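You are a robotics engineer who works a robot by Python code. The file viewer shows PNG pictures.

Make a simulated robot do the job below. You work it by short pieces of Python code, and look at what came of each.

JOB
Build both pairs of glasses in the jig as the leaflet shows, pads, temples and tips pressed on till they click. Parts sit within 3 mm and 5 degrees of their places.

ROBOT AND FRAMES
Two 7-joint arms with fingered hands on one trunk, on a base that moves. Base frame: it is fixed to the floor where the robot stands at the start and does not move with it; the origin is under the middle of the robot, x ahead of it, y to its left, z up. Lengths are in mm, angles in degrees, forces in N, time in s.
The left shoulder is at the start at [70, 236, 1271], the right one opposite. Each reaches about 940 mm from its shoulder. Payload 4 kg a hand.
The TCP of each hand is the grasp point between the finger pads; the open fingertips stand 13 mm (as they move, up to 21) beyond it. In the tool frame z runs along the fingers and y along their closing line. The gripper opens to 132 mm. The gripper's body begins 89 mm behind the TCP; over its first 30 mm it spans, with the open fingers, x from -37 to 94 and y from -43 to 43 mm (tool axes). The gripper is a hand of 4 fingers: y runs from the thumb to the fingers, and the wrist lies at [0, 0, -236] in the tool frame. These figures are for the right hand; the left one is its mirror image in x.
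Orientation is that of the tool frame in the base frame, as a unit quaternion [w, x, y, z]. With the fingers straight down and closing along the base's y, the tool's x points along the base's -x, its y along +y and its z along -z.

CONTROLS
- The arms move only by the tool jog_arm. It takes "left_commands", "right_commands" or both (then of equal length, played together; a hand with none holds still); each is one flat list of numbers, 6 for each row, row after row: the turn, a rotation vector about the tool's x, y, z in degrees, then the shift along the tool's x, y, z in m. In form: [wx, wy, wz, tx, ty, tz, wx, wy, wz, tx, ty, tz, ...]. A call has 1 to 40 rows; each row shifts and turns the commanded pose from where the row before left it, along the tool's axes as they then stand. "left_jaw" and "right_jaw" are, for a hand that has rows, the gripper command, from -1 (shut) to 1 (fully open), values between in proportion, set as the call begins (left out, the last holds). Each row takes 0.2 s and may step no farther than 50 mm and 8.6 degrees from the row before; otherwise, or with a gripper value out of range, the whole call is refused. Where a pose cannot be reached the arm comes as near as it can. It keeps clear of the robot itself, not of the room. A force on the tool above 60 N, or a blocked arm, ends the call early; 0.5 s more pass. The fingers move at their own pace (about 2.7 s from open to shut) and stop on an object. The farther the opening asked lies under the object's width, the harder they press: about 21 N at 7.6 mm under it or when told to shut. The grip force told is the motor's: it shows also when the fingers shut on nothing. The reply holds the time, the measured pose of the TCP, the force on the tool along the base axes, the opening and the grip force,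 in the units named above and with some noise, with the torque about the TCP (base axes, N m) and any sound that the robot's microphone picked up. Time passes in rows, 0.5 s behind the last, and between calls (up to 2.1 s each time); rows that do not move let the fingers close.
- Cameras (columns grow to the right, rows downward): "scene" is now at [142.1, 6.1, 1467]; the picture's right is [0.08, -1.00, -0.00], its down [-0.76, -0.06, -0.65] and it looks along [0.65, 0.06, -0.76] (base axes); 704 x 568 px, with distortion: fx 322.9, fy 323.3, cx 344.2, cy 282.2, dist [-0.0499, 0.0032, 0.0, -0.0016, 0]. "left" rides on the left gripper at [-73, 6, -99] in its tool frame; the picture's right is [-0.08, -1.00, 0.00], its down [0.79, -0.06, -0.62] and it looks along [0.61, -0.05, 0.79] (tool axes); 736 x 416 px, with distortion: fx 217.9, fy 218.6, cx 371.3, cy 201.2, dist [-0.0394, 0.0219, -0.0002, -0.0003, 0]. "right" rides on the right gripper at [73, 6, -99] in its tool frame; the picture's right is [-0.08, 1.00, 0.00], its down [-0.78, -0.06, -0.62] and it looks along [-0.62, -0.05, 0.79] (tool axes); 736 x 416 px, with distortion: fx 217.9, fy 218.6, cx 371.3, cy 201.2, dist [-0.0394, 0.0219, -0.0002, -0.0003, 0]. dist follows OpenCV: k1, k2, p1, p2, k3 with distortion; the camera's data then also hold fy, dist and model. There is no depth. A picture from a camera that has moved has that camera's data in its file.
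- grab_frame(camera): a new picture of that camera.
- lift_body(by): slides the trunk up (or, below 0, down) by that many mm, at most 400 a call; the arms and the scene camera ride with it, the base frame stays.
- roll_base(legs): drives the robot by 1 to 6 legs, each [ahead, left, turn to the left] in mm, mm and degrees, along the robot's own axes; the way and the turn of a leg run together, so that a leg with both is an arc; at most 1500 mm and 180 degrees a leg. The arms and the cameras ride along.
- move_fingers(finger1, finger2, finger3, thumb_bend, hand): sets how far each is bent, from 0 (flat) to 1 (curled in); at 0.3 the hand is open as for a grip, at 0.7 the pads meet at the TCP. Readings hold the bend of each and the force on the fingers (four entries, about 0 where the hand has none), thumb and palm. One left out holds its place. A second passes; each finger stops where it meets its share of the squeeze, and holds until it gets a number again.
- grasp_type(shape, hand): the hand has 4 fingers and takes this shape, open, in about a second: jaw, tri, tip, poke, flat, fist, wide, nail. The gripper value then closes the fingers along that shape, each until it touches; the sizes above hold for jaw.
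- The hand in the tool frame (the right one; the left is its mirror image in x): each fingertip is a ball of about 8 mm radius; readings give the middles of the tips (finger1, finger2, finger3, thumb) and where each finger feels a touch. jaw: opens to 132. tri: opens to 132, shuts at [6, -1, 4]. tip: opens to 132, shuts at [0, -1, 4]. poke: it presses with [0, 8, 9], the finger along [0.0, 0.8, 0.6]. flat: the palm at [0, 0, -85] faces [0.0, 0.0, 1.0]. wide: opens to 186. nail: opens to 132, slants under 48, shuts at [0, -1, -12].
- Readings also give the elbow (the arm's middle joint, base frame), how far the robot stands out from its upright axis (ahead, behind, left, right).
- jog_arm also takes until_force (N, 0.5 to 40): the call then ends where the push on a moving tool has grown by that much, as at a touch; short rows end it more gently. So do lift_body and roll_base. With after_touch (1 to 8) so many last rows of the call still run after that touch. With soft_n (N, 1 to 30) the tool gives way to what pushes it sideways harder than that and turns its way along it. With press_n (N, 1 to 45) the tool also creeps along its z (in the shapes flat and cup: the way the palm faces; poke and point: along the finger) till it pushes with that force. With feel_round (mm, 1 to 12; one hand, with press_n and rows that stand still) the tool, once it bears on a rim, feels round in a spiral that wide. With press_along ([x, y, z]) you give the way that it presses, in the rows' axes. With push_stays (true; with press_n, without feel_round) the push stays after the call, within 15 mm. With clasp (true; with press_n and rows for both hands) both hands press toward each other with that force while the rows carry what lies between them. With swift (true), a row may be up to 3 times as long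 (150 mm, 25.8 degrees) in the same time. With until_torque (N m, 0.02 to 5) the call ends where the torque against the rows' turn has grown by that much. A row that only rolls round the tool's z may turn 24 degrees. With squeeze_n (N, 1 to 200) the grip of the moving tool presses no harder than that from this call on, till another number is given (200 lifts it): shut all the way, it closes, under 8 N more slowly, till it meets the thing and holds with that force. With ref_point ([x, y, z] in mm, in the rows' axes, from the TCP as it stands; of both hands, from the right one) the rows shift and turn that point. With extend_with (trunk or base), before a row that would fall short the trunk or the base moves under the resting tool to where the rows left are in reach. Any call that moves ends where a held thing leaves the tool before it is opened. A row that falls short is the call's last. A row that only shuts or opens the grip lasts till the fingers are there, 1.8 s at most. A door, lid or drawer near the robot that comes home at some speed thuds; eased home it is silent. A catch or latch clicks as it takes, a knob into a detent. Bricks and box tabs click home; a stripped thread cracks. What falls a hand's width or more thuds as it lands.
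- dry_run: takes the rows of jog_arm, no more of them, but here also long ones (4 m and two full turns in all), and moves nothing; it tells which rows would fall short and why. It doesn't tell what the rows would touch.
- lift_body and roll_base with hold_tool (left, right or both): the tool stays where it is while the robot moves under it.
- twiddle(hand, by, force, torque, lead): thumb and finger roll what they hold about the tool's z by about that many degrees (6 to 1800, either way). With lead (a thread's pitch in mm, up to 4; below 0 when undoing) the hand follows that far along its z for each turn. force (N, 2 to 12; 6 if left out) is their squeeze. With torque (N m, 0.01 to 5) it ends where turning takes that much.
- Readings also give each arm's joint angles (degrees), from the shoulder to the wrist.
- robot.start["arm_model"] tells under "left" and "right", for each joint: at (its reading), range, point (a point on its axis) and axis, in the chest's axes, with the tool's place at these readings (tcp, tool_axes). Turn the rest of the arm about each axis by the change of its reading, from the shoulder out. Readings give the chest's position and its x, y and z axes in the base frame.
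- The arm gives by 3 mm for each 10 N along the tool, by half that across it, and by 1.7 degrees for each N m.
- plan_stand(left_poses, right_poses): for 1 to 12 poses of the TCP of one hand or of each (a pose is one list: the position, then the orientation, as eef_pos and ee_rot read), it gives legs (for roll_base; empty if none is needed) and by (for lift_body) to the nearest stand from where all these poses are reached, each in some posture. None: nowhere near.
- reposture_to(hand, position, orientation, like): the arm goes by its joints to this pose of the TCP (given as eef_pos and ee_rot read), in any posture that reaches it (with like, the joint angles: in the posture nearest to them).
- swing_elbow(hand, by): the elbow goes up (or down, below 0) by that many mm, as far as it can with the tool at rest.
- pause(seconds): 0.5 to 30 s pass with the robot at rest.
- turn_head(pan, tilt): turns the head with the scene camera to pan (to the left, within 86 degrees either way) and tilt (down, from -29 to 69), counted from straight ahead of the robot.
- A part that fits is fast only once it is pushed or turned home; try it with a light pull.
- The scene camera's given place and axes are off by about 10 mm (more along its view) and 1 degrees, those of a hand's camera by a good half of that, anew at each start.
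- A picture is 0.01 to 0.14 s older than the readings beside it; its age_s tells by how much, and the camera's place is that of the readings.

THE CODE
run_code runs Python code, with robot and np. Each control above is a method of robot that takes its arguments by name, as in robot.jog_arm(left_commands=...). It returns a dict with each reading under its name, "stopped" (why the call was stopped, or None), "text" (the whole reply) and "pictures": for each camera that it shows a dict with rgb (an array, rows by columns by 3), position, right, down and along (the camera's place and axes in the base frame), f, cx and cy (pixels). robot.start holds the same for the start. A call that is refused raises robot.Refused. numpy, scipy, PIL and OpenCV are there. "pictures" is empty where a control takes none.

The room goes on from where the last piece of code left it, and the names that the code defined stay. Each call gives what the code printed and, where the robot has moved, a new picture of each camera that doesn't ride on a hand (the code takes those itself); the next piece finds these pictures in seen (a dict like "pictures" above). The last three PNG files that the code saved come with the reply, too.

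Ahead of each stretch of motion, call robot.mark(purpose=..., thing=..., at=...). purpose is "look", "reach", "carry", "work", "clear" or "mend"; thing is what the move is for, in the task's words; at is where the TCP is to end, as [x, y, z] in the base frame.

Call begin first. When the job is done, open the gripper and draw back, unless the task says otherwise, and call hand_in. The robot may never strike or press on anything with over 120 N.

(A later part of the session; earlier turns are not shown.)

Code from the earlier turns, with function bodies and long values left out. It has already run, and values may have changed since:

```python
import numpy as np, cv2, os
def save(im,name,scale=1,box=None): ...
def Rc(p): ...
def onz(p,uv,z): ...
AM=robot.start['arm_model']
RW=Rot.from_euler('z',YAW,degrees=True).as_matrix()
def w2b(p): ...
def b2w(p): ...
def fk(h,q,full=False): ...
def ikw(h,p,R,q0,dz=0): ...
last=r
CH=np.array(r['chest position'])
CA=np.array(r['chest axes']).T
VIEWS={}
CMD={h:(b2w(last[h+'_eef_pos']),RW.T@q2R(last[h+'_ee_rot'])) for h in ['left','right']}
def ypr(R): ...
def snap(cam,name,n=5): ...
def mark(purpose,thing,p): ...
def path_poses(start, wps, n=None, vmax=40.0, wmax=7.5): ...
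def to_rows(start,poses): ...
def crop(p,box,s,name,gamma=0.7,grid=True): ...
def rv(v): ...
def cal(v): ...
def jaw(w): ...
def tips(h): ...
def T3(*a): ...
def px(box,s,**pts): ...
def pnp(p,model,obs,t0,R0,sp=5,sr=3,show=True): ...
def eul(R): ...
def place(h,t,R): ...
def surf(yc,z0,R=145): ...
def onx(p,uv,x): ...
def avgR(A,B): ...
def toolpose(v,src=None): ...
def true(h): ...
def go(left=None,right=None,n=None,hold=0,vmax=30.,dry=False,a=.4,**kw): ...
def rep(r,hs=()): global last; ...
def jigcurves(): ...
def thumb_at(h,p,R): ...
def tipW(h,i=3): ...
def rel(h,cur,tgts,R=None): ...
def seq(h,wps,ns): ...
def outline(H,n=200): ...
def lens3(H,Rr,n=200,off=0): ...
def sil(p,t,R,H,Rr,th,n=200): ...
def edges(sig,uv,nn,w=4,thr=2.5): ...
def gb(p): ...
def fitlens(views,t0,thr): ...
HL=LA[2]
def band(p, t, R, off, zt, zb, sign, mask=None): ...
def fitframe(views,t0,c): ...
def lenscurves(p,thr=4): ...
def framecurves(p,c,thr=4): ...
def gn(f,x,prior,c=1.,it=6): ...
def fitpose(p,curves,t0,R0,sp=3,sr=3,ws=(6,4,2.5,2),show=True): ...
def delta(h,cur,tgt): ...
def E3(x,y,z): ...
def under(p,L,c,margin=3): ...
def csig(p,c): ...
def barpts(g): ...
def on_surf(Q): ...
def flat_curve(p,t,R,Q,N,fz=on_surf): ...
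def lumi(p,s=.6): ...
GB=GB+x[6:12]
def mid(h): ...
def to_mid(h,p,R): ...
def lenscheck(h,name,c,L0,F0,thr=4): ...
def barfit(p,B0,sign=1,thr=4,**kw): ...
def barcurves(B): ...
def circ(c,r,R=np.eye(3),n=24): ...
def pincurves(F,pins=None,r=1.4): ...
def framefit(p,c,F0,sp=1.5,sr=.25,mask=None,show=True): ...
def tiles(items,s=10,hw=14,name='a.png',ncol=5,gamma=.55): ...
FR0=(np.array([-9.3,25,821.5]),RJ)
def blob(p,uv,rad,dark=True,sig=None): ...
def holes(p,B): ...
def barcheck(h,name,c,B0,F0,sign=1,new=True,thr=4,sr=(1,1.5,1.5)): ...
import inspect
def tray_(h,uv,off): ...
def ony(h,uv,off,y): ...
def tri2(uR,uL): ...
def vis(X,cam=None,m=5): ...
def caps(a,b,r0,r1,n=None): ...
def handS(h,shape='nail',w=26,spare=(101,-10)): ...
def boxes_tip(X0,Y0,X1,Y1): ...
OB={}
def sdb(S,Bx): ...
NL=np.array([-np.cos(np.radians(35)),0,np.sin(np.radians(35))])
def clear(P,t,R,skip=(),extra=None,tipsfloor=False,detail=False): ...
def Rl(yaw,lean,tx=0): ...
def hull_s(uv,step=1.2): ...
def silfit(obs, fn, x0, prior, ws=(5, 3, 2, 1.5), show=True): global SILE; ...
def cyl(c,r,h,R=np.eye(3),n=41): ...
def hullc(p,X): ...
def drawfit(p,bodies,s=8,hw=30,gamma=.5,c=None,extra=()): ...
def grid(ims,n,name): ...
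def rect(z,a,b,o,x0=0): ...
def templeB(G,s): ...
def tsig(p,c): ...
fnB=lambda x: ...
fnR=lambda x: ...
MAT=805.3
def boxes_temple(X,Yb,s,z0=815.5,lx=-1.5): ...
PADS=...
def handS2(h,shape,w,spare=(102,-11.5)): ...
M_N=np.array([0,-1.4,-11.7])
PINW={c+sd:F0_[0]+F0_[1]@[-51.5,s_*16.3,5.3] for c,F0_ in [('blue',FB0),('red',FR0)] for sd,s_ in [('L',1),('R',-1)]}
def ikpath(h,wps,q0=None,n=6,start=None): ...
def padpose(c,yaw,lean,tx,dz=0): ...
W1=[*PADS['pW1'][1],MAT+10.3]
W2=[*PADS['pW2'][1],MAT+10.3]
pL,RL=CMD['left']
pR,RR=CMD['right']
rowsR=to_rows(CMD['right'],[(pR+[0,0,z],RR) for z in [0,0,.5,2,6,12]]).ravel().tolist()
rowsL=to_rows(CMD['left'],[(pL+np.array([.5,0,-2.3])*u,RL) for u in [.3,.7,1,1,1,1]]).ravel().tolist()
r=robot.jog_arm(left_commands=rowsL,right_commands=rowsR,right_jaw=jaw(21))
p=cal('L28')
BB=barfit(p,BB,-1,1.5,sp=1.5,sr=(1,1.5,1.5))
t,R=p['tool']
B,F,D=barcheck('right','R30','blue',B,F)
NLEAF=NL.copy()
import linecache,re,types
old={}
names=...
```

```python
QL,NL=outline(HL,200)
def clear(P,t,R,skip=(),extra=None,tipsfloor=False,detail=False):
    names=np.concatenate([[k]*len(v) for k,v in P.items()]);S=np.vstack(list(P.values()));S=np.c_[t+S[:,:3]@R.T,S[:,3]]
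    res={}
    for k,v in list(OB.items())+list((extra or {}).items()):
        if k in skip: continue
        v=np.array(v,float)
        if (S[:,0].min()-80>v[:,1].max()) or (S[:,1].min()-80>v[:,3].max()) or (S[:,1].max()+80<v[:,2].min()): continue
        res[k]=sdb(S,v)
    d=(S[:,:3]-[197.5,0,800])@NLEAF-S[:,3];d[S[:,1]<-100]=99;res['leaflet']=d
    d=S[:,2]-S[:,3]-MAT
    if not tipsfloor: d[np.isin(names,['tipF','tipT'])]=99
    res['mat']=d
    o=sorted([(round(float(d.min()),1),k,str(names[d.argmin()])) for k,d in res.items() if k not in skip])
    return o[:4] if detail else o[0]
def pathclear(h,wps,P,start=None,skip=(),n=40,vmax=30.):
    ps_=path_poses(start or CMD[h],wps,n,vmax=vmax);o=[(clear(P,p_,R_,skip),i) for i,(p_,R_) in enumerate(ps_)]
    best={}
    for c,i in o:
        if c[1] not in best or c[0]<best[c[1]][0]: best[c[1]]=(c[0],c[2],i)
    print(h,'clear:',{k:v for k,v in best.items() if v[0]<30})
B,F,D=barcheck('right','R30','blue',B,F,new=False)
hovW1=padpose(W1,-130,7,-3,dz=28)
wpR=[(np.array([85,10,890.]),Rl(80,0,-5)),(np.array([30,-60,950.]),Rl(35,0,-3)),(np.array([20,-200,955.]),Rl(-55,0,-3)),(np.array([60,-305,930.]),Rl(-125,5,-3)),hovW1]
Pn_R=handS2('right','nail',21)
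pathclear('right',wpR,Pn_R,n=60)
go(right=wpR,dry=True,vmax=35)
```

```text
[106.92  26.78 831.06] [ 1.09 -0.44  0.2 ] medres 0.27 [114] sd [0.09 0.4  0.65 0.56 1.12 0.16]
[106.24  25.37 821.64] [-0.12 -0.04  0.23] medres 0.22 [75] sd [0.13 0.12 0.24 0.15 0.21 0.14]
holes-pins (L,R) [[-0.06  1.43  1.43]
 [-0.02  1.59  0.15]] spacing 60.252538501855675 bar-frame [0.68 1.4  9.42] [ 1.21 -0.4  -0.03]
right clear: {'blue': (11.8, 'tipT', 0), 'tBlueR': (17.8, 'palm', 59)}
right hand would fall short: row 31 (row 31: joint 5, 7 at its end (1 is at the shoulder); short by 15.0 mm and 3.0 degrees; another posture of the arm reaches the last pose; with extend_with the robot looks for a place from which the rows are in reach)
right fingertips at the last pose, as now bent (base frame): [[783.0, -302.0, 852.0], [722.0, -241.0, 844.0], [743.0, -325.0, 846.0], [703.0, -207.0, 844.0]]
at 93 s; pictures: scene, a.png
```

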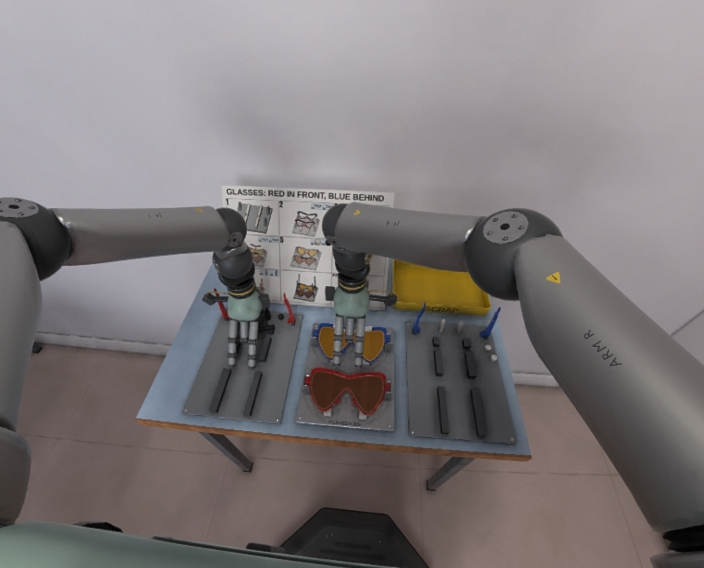

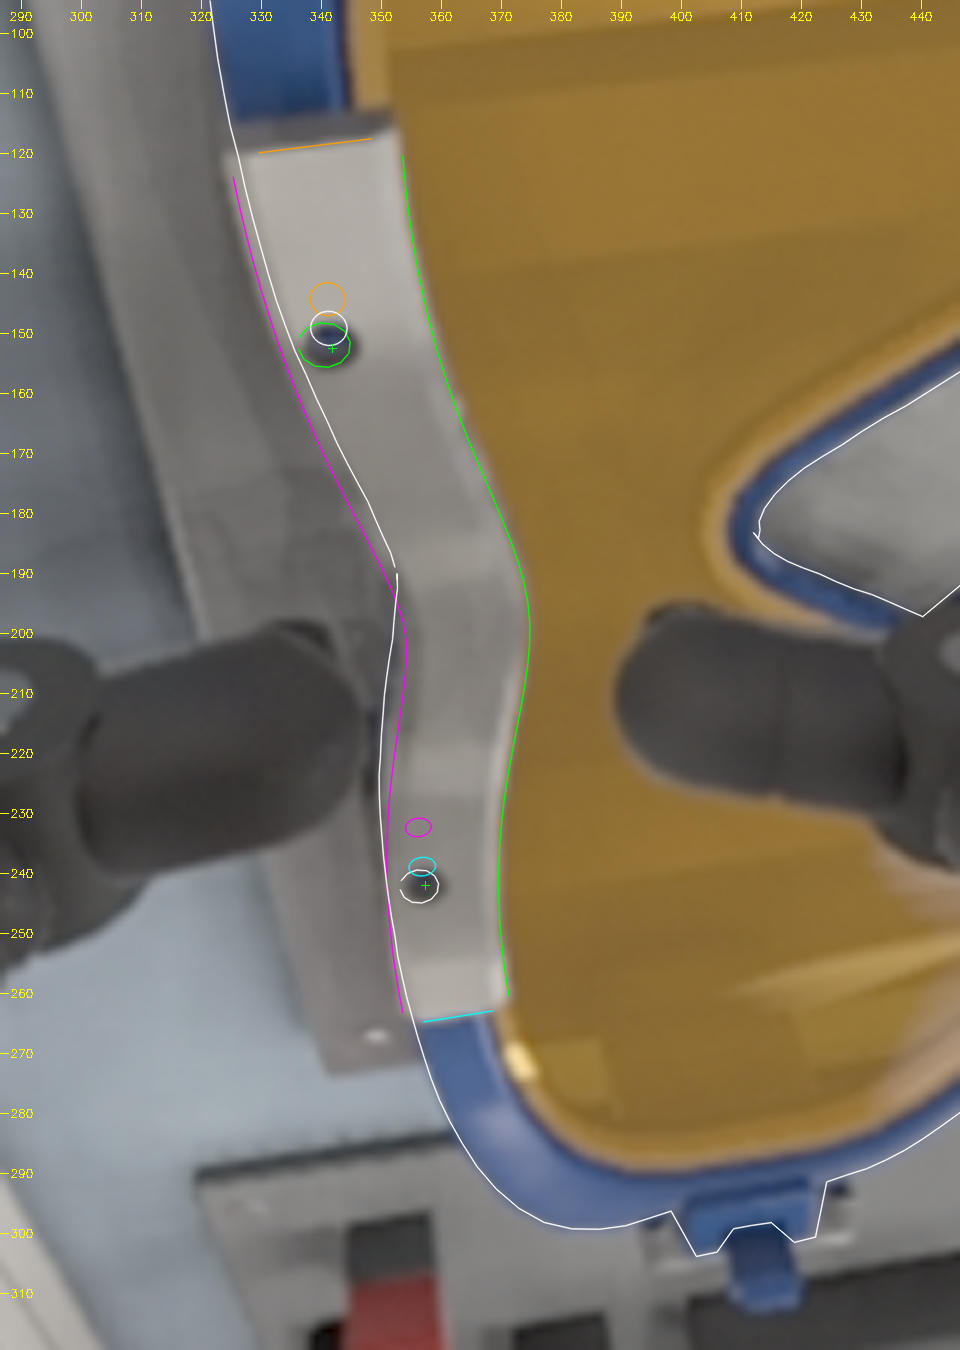

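```python
print(GB)
def family(h,p,R,q0,q1s):
    T=CA.T@(w2b(p)-CH);A=CA.T@RW@R;rg=np.array(AM[h]['range']);q=np.array(q0,float)
    for q1 in q1s:
        q[0]=q1
        for k in range(60):
            t,a,pp,ax=fk(h,q,True);e=np.r_[T-t,cv2.Rodrigues(A@a.T)[0].ravel()*200]
            J=(np.vstack([np.cross(ax,t-pp).T,ax.T*200])*np.pi/180)[:,1:]
            dq=J.T@np.linalg.solve(J@J.T+1e-3*np.eye(6),e);dq*=min(1,15/np.abs(dq).max());q[1:]+=dq
        print('   ',q.round(),'err',round(np.linalg.norm(e),1),'margin',round(np.min(np.minimum(q-rg[:,0],rg[:,1]-q))),'elbow',b2w(CH+CA@pp[3]).round())
for nm,ps_ in [('W1',padpose(W1,-130,7,-3)),('W2',padpose(W2,-130,22,-5)),('bL',padpose(PINW['blueL']+[0,0,10],-85,7,-3)),('bR',padpose(PINW['blueR']+[0,0,10],-90,22,-5))]:
    print(nm);family('right',*ps_,[90,30,-110,90,-70,-10,170],[100,90,80,70,60,50,40,30,20])
```

```text
[-4.1  7.6 46.4 10.3 30.3  2. ]
W1
code102:9: RuntimeWarning: divide by zero encountered in scalar divide
  dq=J.T@np.linalg.solve(J@J.T+1e-3*np.eye(6),e);dq*=min(1,15/np.abs(dq).max());q[1:]+=dq
    [ 100.   44. -136.   98.  -43.   -1.  182.] err 0.0 margin -10 elbow [-121. -474. 1295.]
    [  90.   49. -120.   96.  -53.   -6.  176.] err 0.0 margin -4 elbow [-139. -495. 1256.]
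    [  80.   52. -104.   95.  -61.  -10.  171.] err 0.0 margin 1 elbow [-152. -504. 1222.]
    [ 70.  52. -89.  94. -68. -15. 168.] err 0.0 margin 4 elbow [-164. -506. 1190.]
    [ 60.  51. -74.  92. -74. -20. 164.] err 0.0 margin 8 elbow [-175. -504. 1159.]
    [ 50.  49. -58.  91. -81. -26. 161.] err 0.0 margin 3 elbow [-186. -495. 1124.]
    [ 40.  43. -40.  89. -90. -35. 157.] err 0.0 margin -6 elbow [-197. -474. 1082.]
    [  30.   28.  -12.   83. -109.  -54.  153.] err 2.0 margin -25 elbow [-199. -378. 1007.]
    [  20.   22.   -2.   87. -106.  -60.  144.] err 68.9 margin -22 elbow [-242. -321.  962.]
W2
    [ 100.   50. -141.  100.  -24.   -3.  175.] err 0.0 margin -3 elbow [-147. -503. 1289.]
    [  90.   55. -124.   99.  -34.   -6.  169.] err 0.0 margin 3 elbow [-168. -522. 1254.]
    [  80.   58. -109.   98.  -40.   -9.  164.] err 0.0 margin 8 elbow [-183. -530. 1225.]
    [ 70.  59. -95.  97. -46. -11. 160.] err 0.0 margin 12 elbow [-196. -533. 1199.]
    [ 60.  59. -81.  97. -51. -14. 157.] err 0.0 margin 15 elbow [-207. -533. 1173.]
    [ 50.  58. -66.  96. -57. -17. 153.] err 0.0 margin 19 elbow [-218. -529. 1146.]
    [ 40.  54. -51.  95. -63. -22. 149.] err 0.0 margin 21 elbow [-230. -520. 1114.]
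    [ 30.  48. -33.  93. -71. -28. 144.] err 0.0 margin 13 elbow [-242. -498. 1072.]
    [  20.   16.   14.   86. -102.  -61.  128.] err 5.2 margin -18 elbow [-252. -407.  990.]
bL
    [ 100.   -4. -132.   85.  -41.   11.  176.] err 0.0 margin -4 elbow [ -44. -205. 1310.]
    [  90.    3. -116.   82.  -57.    2.  166.] err 0.0 margin 6 elbow [ -39. -238. 1257.]
    [  80.    6. -100.   79.  -69.   -8.  157.] err 0.0 margin 15 elbow [ -45. -254. 1204.]
    [ 70.   6. -85.  76. -80. -19. 151.] err 0.0 margin 4 elbow [ -59. -257. 1154.]
    [ 60.   4. -68.  72. -90. -33. 145.] err 0.0 margin -6 elbow [ -80. -246. 1107.]
    [  50.   -2.  -48.   68. -101.  -51.  141.] err 0.0 margin -17 elbow [-109. -216. 1064.]
    [  40.  -17.  -16.   58. -124.  -83.  141.] err 26.3 margin -40 elbow [-149. -174. 1029.]
    [  30.  -28.    1.   61. -123. -101.  127.] err 66.1 margin -39 elbow [-199. -127. 1005.]
    [  20.  -27.   -2.   81.  -62. -110.   66.] err 0.0 margin -4 elbow [-253.  -93.  991.]
bR
    [ 100.   11. -135.   97.  -23.    3.  174.] err 0.0 margin -2 elbow [ -44. -297. 1309.]
    [  90.   19. -119.   95.  -38.   -2.  164.] err 0.0 margin 8 elbow [ -50. -336. 1255.]
    [  80.   22. -104.   94.  -50.   -7.  157.] err 0.0 margin 15 elbow [ -61. -355. 1205.]
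    [ 70.  24. -90.  92. -60. -13. 150.] err 0.0 margin 22 elbow [ -77. -361. 1158.]
    [ 60.  22. -75.  90. -69. -20. 144.] err 0.0 margin 15 elbow [ -96. -356. 1112.]
    [ 50.  19. -59.  88. -79. -30. 138.] err 0.0 margin 5 elbow [-119. -338. 1066.]
    [ 40.  11. -41.  85. -90. -42. 132.] err 0.0 margin -6 elbow [-148. -299. 1022.]
    [  30.  -11.   -5.   76. -118.  -74.  129.] err 14.0 margin -34 elbow [-195. -148.  999.]
    [  20.  -19.    3.   80. -114.  -81.  113.] err 63.6 margin -30 elbow [-242. -195.  959.]
at 93 s; pictures: none, as the robot has not moved
```

```python
def dry(h,wps,vmax=35,wmax=7.5):
    rows=to_rows(CMD[h],path_poses(CMD[h],wps,vmax=vmax,wmax=wmax));n=len(rows)
    if n>40: rows=to_rows(CMD[h],path_poses(CMD[h],wps,40,vmax=vmax,wmax=wmax))
    r=robot.dry_run(**{h+'_commands':np.array(rows).ravel().tolist()});print(n,r['text'].split('\n')[0][:260])
for yaw,lean in [(-130,15),(-130,20),(-125,12),(-125,18),(-122,10)]:
    tx=-max(3,1+abs(lean)*.18)
    wpR=[(np.array([85,10,890.]),Rl(80,0,-5)),(np.array([30,-60,950.]),Rl(35,0,-3)),(np.array([20,-200,955.]),Rl(-55,lean*.6,-3)),(np.array([55,-310,930.]),Rl(yaw+5,lean,tx)),padpose(W1,yaw,lean,tx,28),padpose(W1,yaw,lean,tx,0)]
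    print(yaw,lean,clear(Pn_R,*wpR[-1],skip=['pW1'],detail=True));dry('right',wpR)
wp2=wpR[:3]+[(np.array([75,-310,930.]),Rl(-125,22,-5)),padpose(W2,-130,22,-5,28),padpose(W2,-130,22,-5,0)]
dry('right',wp2)
```

```text
-130 15 [(2.5, 'mat', 'spare'), (8.1, 'pW2', 'tipF'), (14.2, 'trayB', 'thumb'), (15.5, 'tBlueR', 'cam')]
35 every row is in reach
-130 20 [(2.3, 'mat', 'spare'), (8.1, 'pW2', 'tipF'), (14.8, 'trayB', 'thumb'), (17.2, 'tBlueR', 'cam')]
35 every row is in reach
-125 12 [(2.7, 'mat', 'spare'), (6.4, 'pW2', 'tipF'), (17.0, 'trayB', 'thumb'), (17.1, 'scrap', 'spare')]
35 every row is in reach
-125 18 [(2.4, 'mat', 'spare'), (6.4, 'pW2', 'tipF'), (17.7, 'scrap', 'spare'), (17.9, 'trayB', 'thumb')]
35 every row is in reach
-122 10 [(3.2, 'mat', 'spare'), (5.4, 'pW2', 'tipF'), (11.7, 'scrap', 'spare'), (13.0, 'tBlueR', 'spare')]
34 every row is in reach
35 every row is in reach
at 93 s; pictures: scene
```

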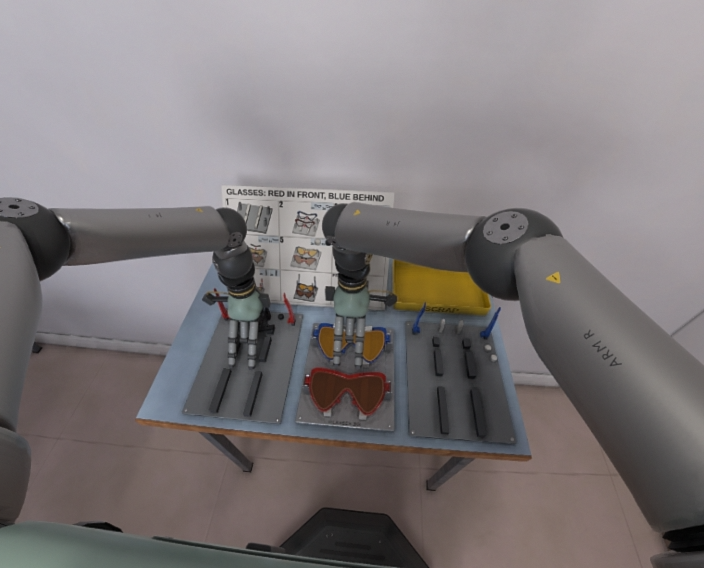

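```python
wpA=[(np.array([88,12,885.]),Rl(82,0,-5)),(np.array([30,-70,950.]),Rl(30,0,-3))]
mark('reach','black brow bar',CMD['left'][0])
r=go(left=CMD['left'],right=wpA,vmax=35,left_jaw=-1,squeeze_n=8)
print(r['left_bend'],r['left_touch'])
snap('left','L29');crop(VIEWS['L29'],(100,100,560,300),3,'a.png',gamma=.5)
```

```text
t 96.2 stopped None
  err [-0.3  0.1  1.2] [-0.3 -0.4  0.3]
  left [ 98.  264.3 809.3] [90.  -4.9  0.3] F [ 1.2  0.3 -0.4] M [ 5.8 12.9 10. ] w 6.9 g 8.4 ff [0.0, 6.6, 0.0, 0.1, 6.6, 0.1] q [  91.   36. -120.   80.  -64.    9.  -44.]
    tips [ -0.6   9.2 -10.2  -0.3 -15.  -13.1] W [ 89.7 265.  820.3 114.1 264.7 821.1] spare [87.1 -0.6 87.5  0.2]
  err [-0.5  0.7 -1.1] [-0.1  0.1  0.1]
  right [ 29.5 -69.3 948.9] [29.9 -2.9  0.1] F [0.4 0.1 0. ] M [-10.7  28.    0. ] w 21.4 g 0.0 ff [0.0, 0.0, 0.0, 0.0, 0.0, 0.0] q [ 105.   19. -111.  104.  -69.   12.   54.]
    tips [  0.5  19.3 -11.1   0.  -20.4 -12.8] W [ 19.7 -53.4 961.   40.  -87.6 960.7] spare [102.1 -11.4 103.  -11.8]
[0.17, 0.74, 0.17, 0.89] [None, [-0.1, 3.2, -12.5], None, [-0.7, -8.1, -11.8]]
at 96 s; pictures: scene, a.png
```

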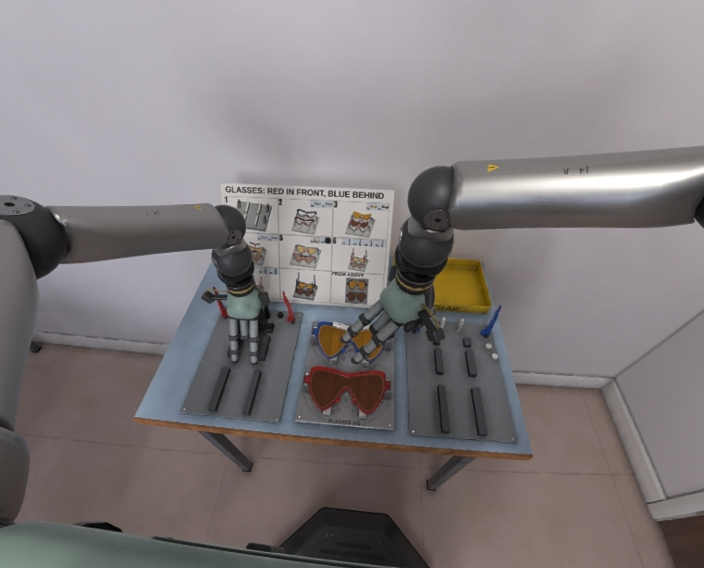

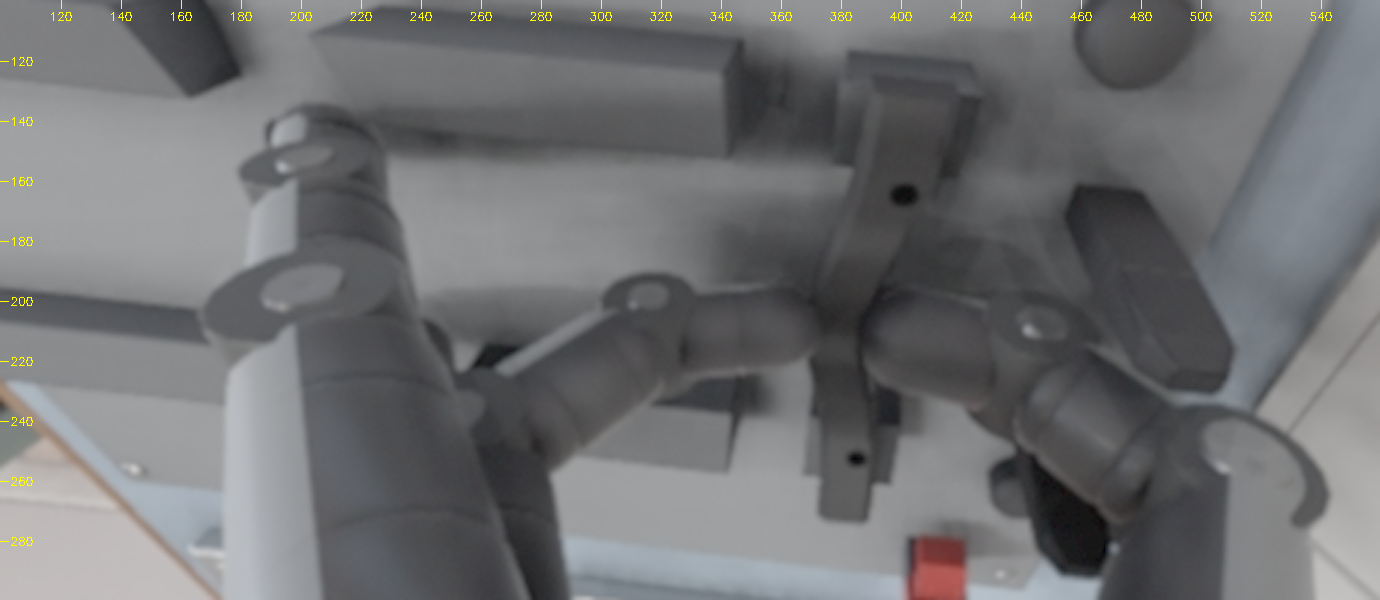

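```python
r=robot.move_fingers(finger1=0,finger3=0,hand='left');rep(r);print(r['left_fingertips'],r['left_finger forces'])
snap('left','L30');p=cal('L30');BB=barfit(p,BB,-1,1.5,sp=1.5,sr=(1,1.5,1.5))
tL,RLt=p['tool'];print('bar in tool',RLt.T@(BB[0]-tL))
tgt=delta('left',BB,(FR0[0]+[0.3,0,9+13],FR0[1]));print(tgt[0],ypr(tgt[1]))
pL,RL=CMD['left']
wpL=[(pL+[-1,0,14],RL),(np.array([60,262,868.]),RL),(np.array([5,200,885.]),RL),(np.array([-9,70,880.]),tgt[1]),(tgt[0]+[0,0,12],tgt[1]),tgt]
PL_=handS2('left','nail',8,(87,0));pathclear('left',wpL,PL_)
hovW1=padpose(W1,-129,14,-3.5,22)
wpB=[(np.array([20,-200,955.]),Rl(-55,8,-3)),(np.array([55,-312,930.]),Rl(-124,14,-3.5)),padpose(W1,-129,14,-3.5,55),hovW1]
pathclear('right',wpB,Pn_R);dry('right',wpB);dry('left',wpL)
```

```text
t 97.1 stopped None
[[-23.3, 90.8, -2.1], [-0.6, 9.2, -10.2], [23.7, 90.1, -1.8], [-0.3, -15.0, -13.1]] [0.1, 6.7, 0.0, 0.0, 6.5, 0.1]
[ 97.54 263.2  819.54] [-0.2  -1.01  0.89] medres 0.36 [74] sd [0.13 0.64 0.84 0.61 1.3  0.21]
bar in tool [  1.2   1.3 -10.1]
[ -8.5  26.1 832.6] [89.6 -5.6 -0.1]
left clear: {'trayR': (-2.1, 'spare', 0), 'red': (3.7, 'tipT', 39)}
right clear: {'tBlueR': (26.9, 'spare', 37), 'pW1': (16.6, 'tipT', 39)}
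26 every row is in reach
13 left hand would fall short: row 13 (row 13: the arm would meet the other arm; short by 11.0 mm and 0.0 degrees; the last pose is in reach with the trunk moved by -50.0 mm; with extend_with the robot looks for a place from which the rows are in reach)
at 97 s; pictures: scene
```

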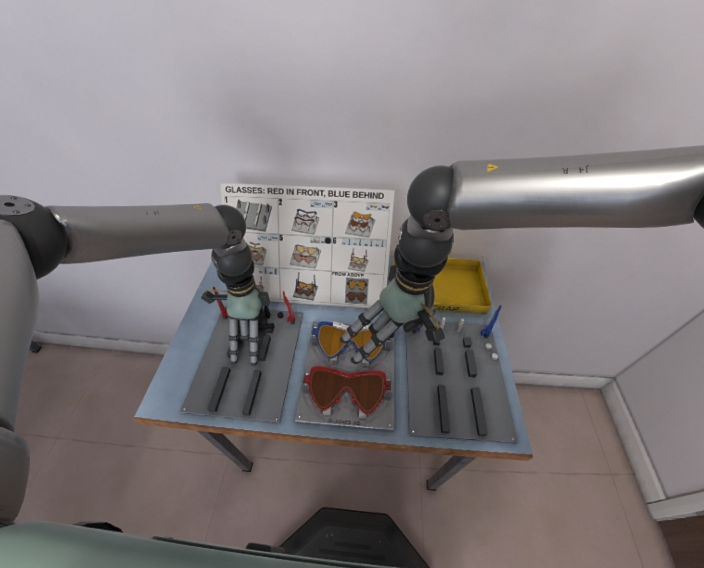

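```python
tgt=delta('left',BB,(FR0[0]+[0.3,0,19],FR0[1]))
wpL=[(pL+[-1,0,14],RL),(np.array([60,262,868.]),RL),(np.array([5,200,885.]),RL),(np.array([-9,70,880.]),tgt[1]),(tgt[0]+[0,0,14],tgt[1]),tgt]
r=go(left=wpL,right=wpB,vmax=35,hold=1,dry=True)
if 'short' not in r['text']:
    mark('carry','black brow bar',tgt[0])
    r=go(left=wpL,right=wpB,vmax=35,hold=1)
    snap('right','R31')
    t,R=true('left');B0=(t+R@RLt.T@(BB[0]-tL),R@RLt.T@BB[1])
    B,F,D=barcheck('left','L31','red',B0,FR0,sign=-1,thr=1.5)
    crop(VIEWS['R31'],(0,0,736,416),2,'b.png',gamma=.6)
```

```text
every row is in reach
left fingertips at the last pose, as now bent (base frame): [[677.0, 174.0, 842.0], [746.0, 123.0, 843.0], [661.0, 131.0, 842.0], [768.0, 114.0, 842.0]]
right fingertips at the last pose, as now bent (base frame): [[784.0, -301.0, 850.0], [723.0, -241.0, 838.0], [746.0, -325.0, 839.0], [703.0, -207.0, 838.0]]
t 103.3 stopped None
  err [-0.6  0.5  0.3] [0.1 0.1 0. ]
  left [ -9.1  26.7 829.9] [89.6 -5.6 -0. ] F [-0.5 -0.2 -0.3] M [0. 0. 0.] w 93.8 g 6.3 ff [0.1, 6.6, 0.0, 0.0, 6.6, 0.0] q [  91.   14. -115.   98.  -66.    3.   -7.]
    tips [ -0.6   9.2 -10.2  -0.3 -15.  -13.1] W [-17.3  27.3 840.9   7.1  26.9 841.4] spare [90.8 -3.2 91.1 -2.7]
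  err [-1.7  0.3  0.1] [-0.3 -0.   0.2]
  right [  77.5 -308.8  826.4] [-129.3   -3.5   14.2] F [ 0.4 -0.6  0. ] M [  0.   0. -10.] w 21.4 g 0.0 ff [0.0, 0.0, 0.1, 0.0, 0.0, 0.0] q [  87.   58. -111.  103.  -52.   -9.  171.]
    tips [  0.5  19.3 -11.1   0.  -20.4 -12.8] W [  90.5 -322.3  838.5   59.2 -297.9  837.6] spare [102.1 -11.4 103.  -11.8]
[ -9.42  25.62 840.15] [ 0.18 -0.09  0.15] medres 0.43 [101] sd [0.11 0.56 0.74 0.55 1.23 0.17]
[-10.07  25.5  821.57] [0.04 0.01 0.41] medres 0.19 [73] sd [0.14 0.1  0.25 0.15 0.2  0.14]
holes-pins (L,R) [[ 0.74  0.01  9.97]
 [ 0.1  -0.22  9.83]] spacing 60.62114618939315 bar-frame [ 0.65  0.13 18.58] [ 0.13 -0.1  -0.26]
at 103 s; pictures: scene, a.png, b.png
```

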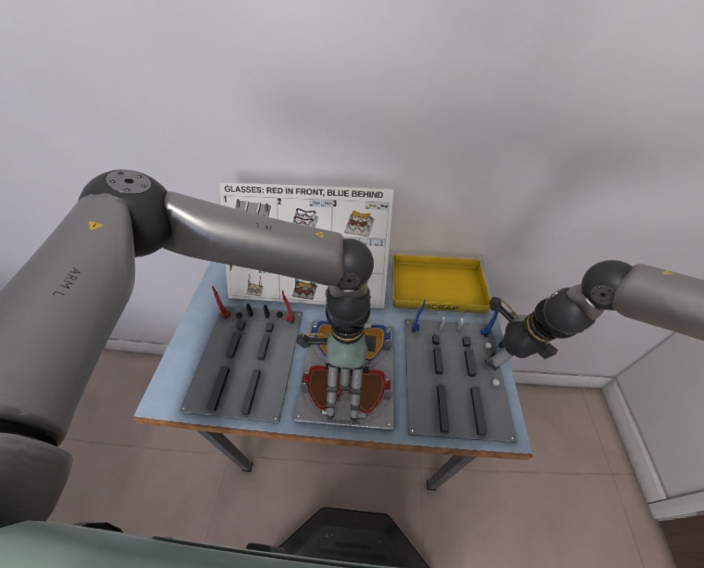

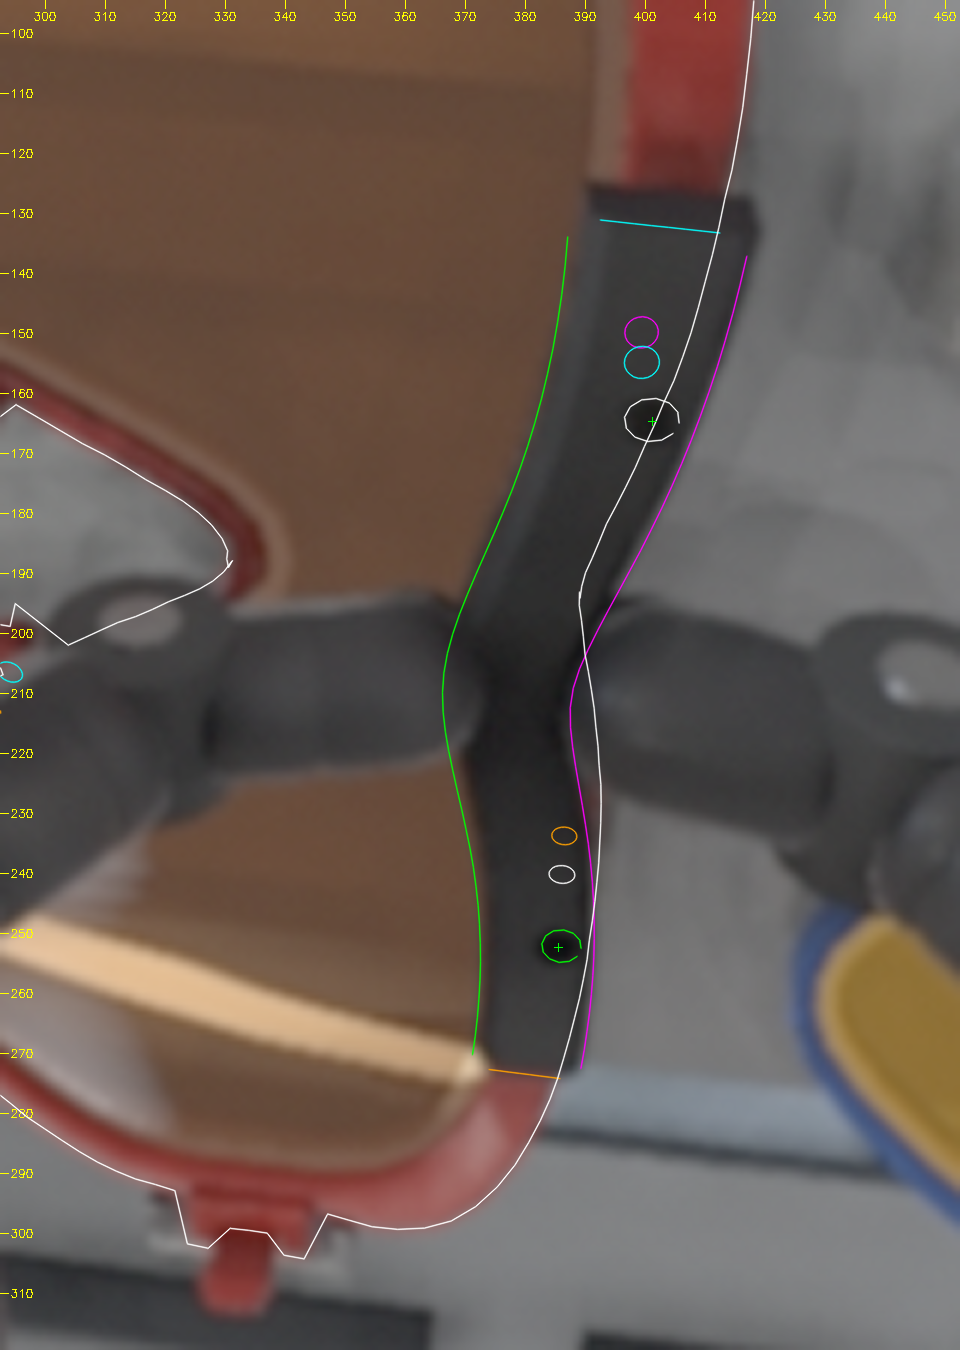

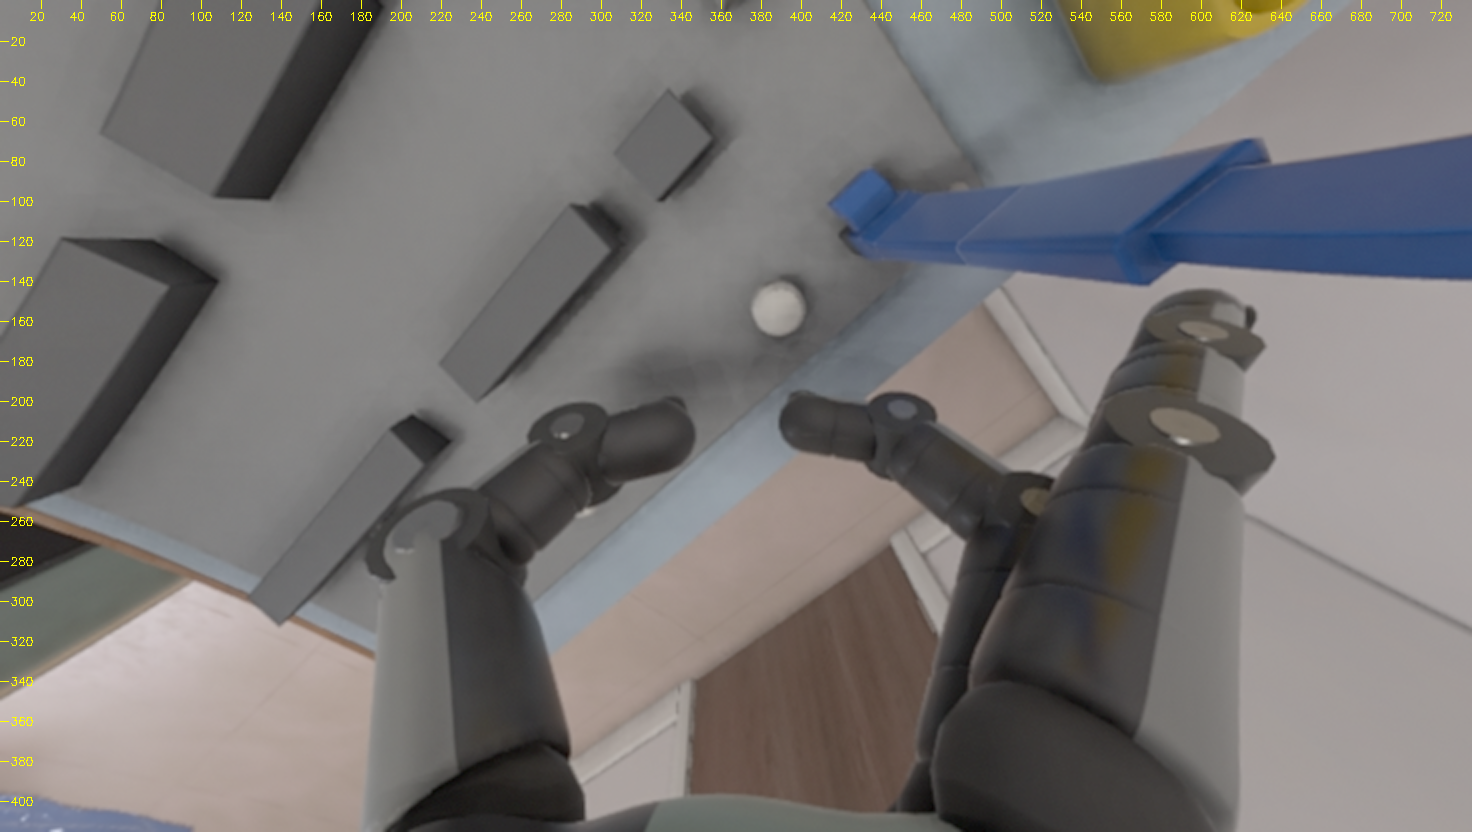

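```python
print(last['text'])
s31=snap('scene','S31')
save(np.hstack([crop(VIEWS['S30'],(440,300,540,450),7,None,gamma=.7),crop(s31,(440,300,540,450),7,None,gamma=.7)]),'a.png')
crop(VIEWS['R31'],(240,120,440,300),6,'b.png',gamma=.7)
a=onz(s31,np.array([496,382.]),812);b=onz(s31,np.array([489,346.]),812);print(a,b,a-b+[101.8,-300.7,0])
print(onz(cal('R31'),np.array([293,254.]),812),onz(cal('R31'),np.array([388,154.]),814))
```

```text
clock: 103.3
left_eef_pos: [752.2, 121.0, 830.8]
left_ee_rot: [-0.028, -0.565, 0.824, 0.04]
left_contact_force: [-0.5, 0.0, -0.3]
left_moment: [0.0, 0.0, 0.0]
left_grip_width: 93.8
left_grip_force: 6.3
left_shape: fingers
left_bend: [0.13, 0.74, 0.13, 0.89]
left_finger forces: [0.1, 6.6, 0.0, 0.0, 6.6, 0.0]
left_fingertips: [[-23.2, 90.8, -3.2], [-0.6, 9.2, -10.2], [23.1, 91.1, -2.7], [-0.3, -15.0, -13.1]]
left_touch: [-, [-0.2, 3.1, -12.2], -, [0.2, -7.7, -11.8]]
left_joint angles: [91.3, 14.2, -114.8, 98.2, -66.2, 3.2, -7.2]
left_elbow: [807.3, 365.6, 1265.5]
right_eef_pos: [715.4, -224.1, 827.5]
right_ee_rot: [-0.002, 0.957, 0.259, 0.127]
right_contact_force: [0.2, -0.7, 0.0]
right_moment: [0.0, 0.0, -0.01]
right_grip_width: 21.4
right_grip_force: 0.0
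right_shape: nail
right_bend: [0.01, 0.69, 0.01, 0.53]
right_finger forces: [0.0, 0.0, 0.1, 0.0, 0.0, 0.0]
right_fingertips: [[23.5, 102.1, -11.4], [0.5, 19.3, -11.1], [-23.4, 103.0, -11.8], [0.0, -20.4, -12.8]]
right_joint angles: [86.6, 57.9, -111.0, 103.1, -52.2, -8.8, 170.8]
right_elbow: [394.2, -340.5, 1246.3]
left joints allow a turn about the tool's z of: [180.0, -180.0]
right joints allow a turn about the tool's z of: [0.0, -350.0]
trunk travel left (down, up): [-750.0, 190.0]
robot x, y, heading: [318.2, 237.1, -20.6]
stands out: [640.0, 288.0, 362.0, 595.0]
chest position: [321.9, 235.3, 1269.0]
chest axes: [[0.9351, -0.3543, -0.0038], [0.3543, 0.9351, 0.0012], [0.0031, -0.0025, 1.0]]
head pan, tilt: [4.8, 49.1]
[  -7.2 -311.3  812. ] [  80.5 -313.4  812. ] [  14.2 -298.6    0. ]
[   9.1 -306.9  812. ] [ 102.7 -301.   814. ]
at 103 s; pictures: a.png, b.png
```

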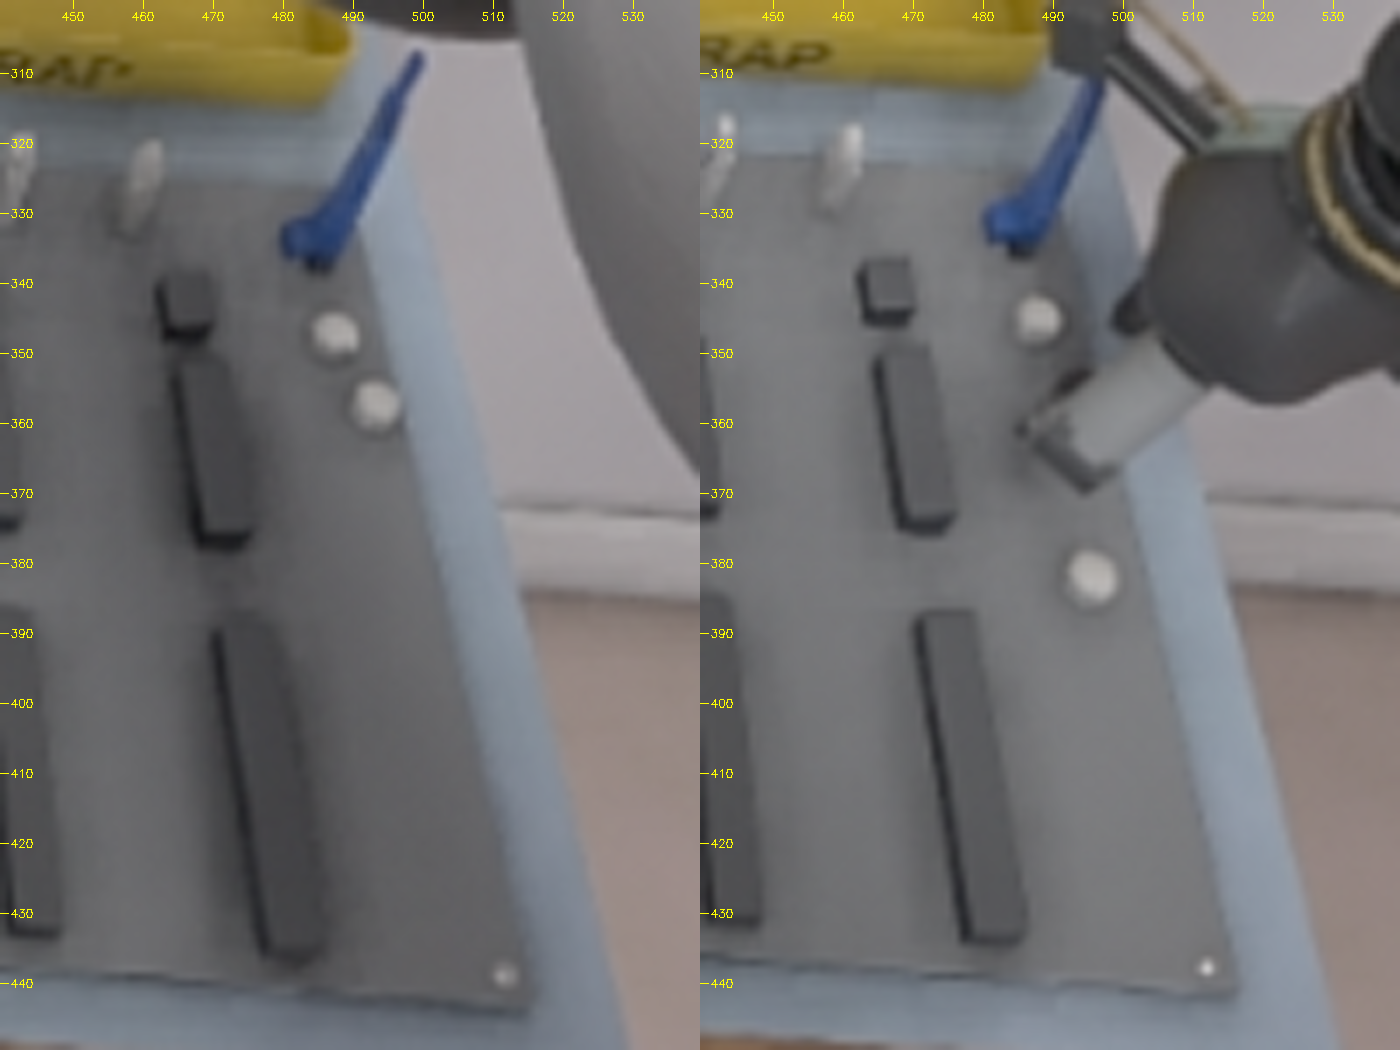

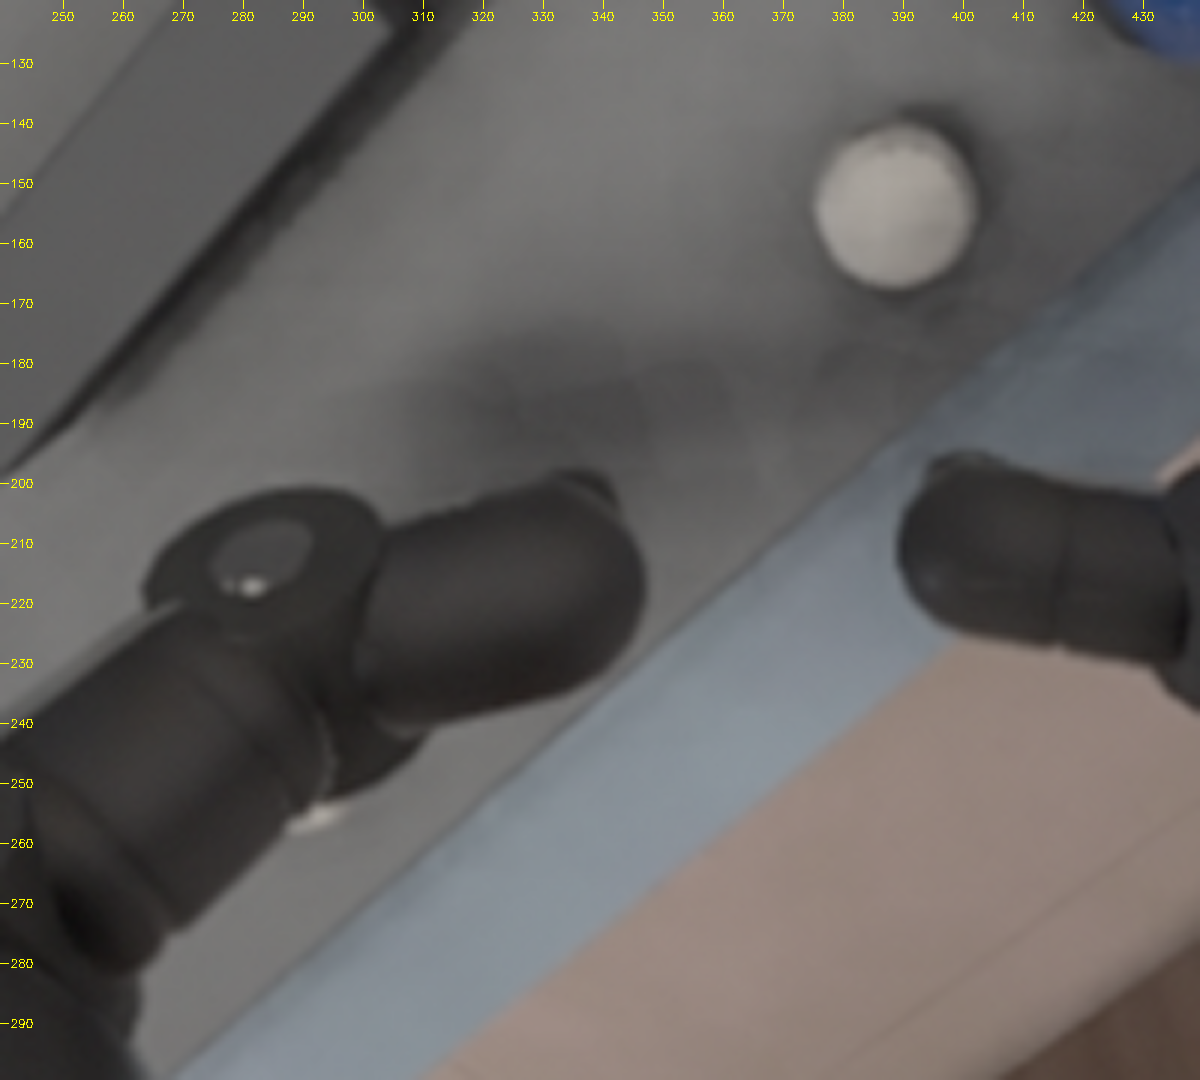

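```python
p,R=CMD['left'];R2=rv([0,0,.35])@R
mark('work','black brow bar',p+[-.4,.1,-10])
r=go(left=[(p+[-.4,.1,-2.0],R2),(p+[-.4,.1,-11.5],R2)],n=9,hold=1,until_force=5,a=0)
print(r['left_touch'])
B,F,D=barcheck('left','L32','red',(B[0]+[-.4,.1,-9],B[1]),F,sign=-1,thr=1.5)
```

```text
t 105.1 stopped stopped in row 7 (left hand): the force on the tool changed by as much as was asked; the commanded pose now lies on the row's line, as far along as the tool got
  left [ -8.9  25.4 827.6] [89.6 -5.5 -0. ] F [-0.1  0.6  2.2] M [  2.6 -63.2 -40. ] w 93.6 g 7.3 ff [0.1, 7.4, 0.0, 0.0, 7.5, 0.0] q [  91.   14. -115.   98.  -66.    3.   -7.]
    tips [  0.1   9.9 -11.2  -0.3 -15.  -13.1] W [-17.7  25.3 839.7   7.3  25.5 839.3] spare [90.8 -3.2 91.1 -2.7]
[None, [0.3, 4.3, -12.0], None, [-0.3, -6.6, -12.5]]
[ -9.31  24.69 834.37] [-0.37 -0.95 -0.79] medres 0.43 [80] sd [0.12 0.48 0.9  0.8  1.32 0.19]
[ -9.93  23.53 822.58] [0.08 0.05 0.41] medres 0.13 [72] sd [0.14 0.1  0.24 0.14 0.2  0.14]
holes-pins (L,R) [[ 0.24 -2.86  3.03]
 [-0.71 -5.02  3.5 ]] spacing 62.56214429971538 bar-frame [ 0.62  1.15 11.79] [-0.45 -1.   -1.2 ]
at 105 s; pictures: scene, a.png
```

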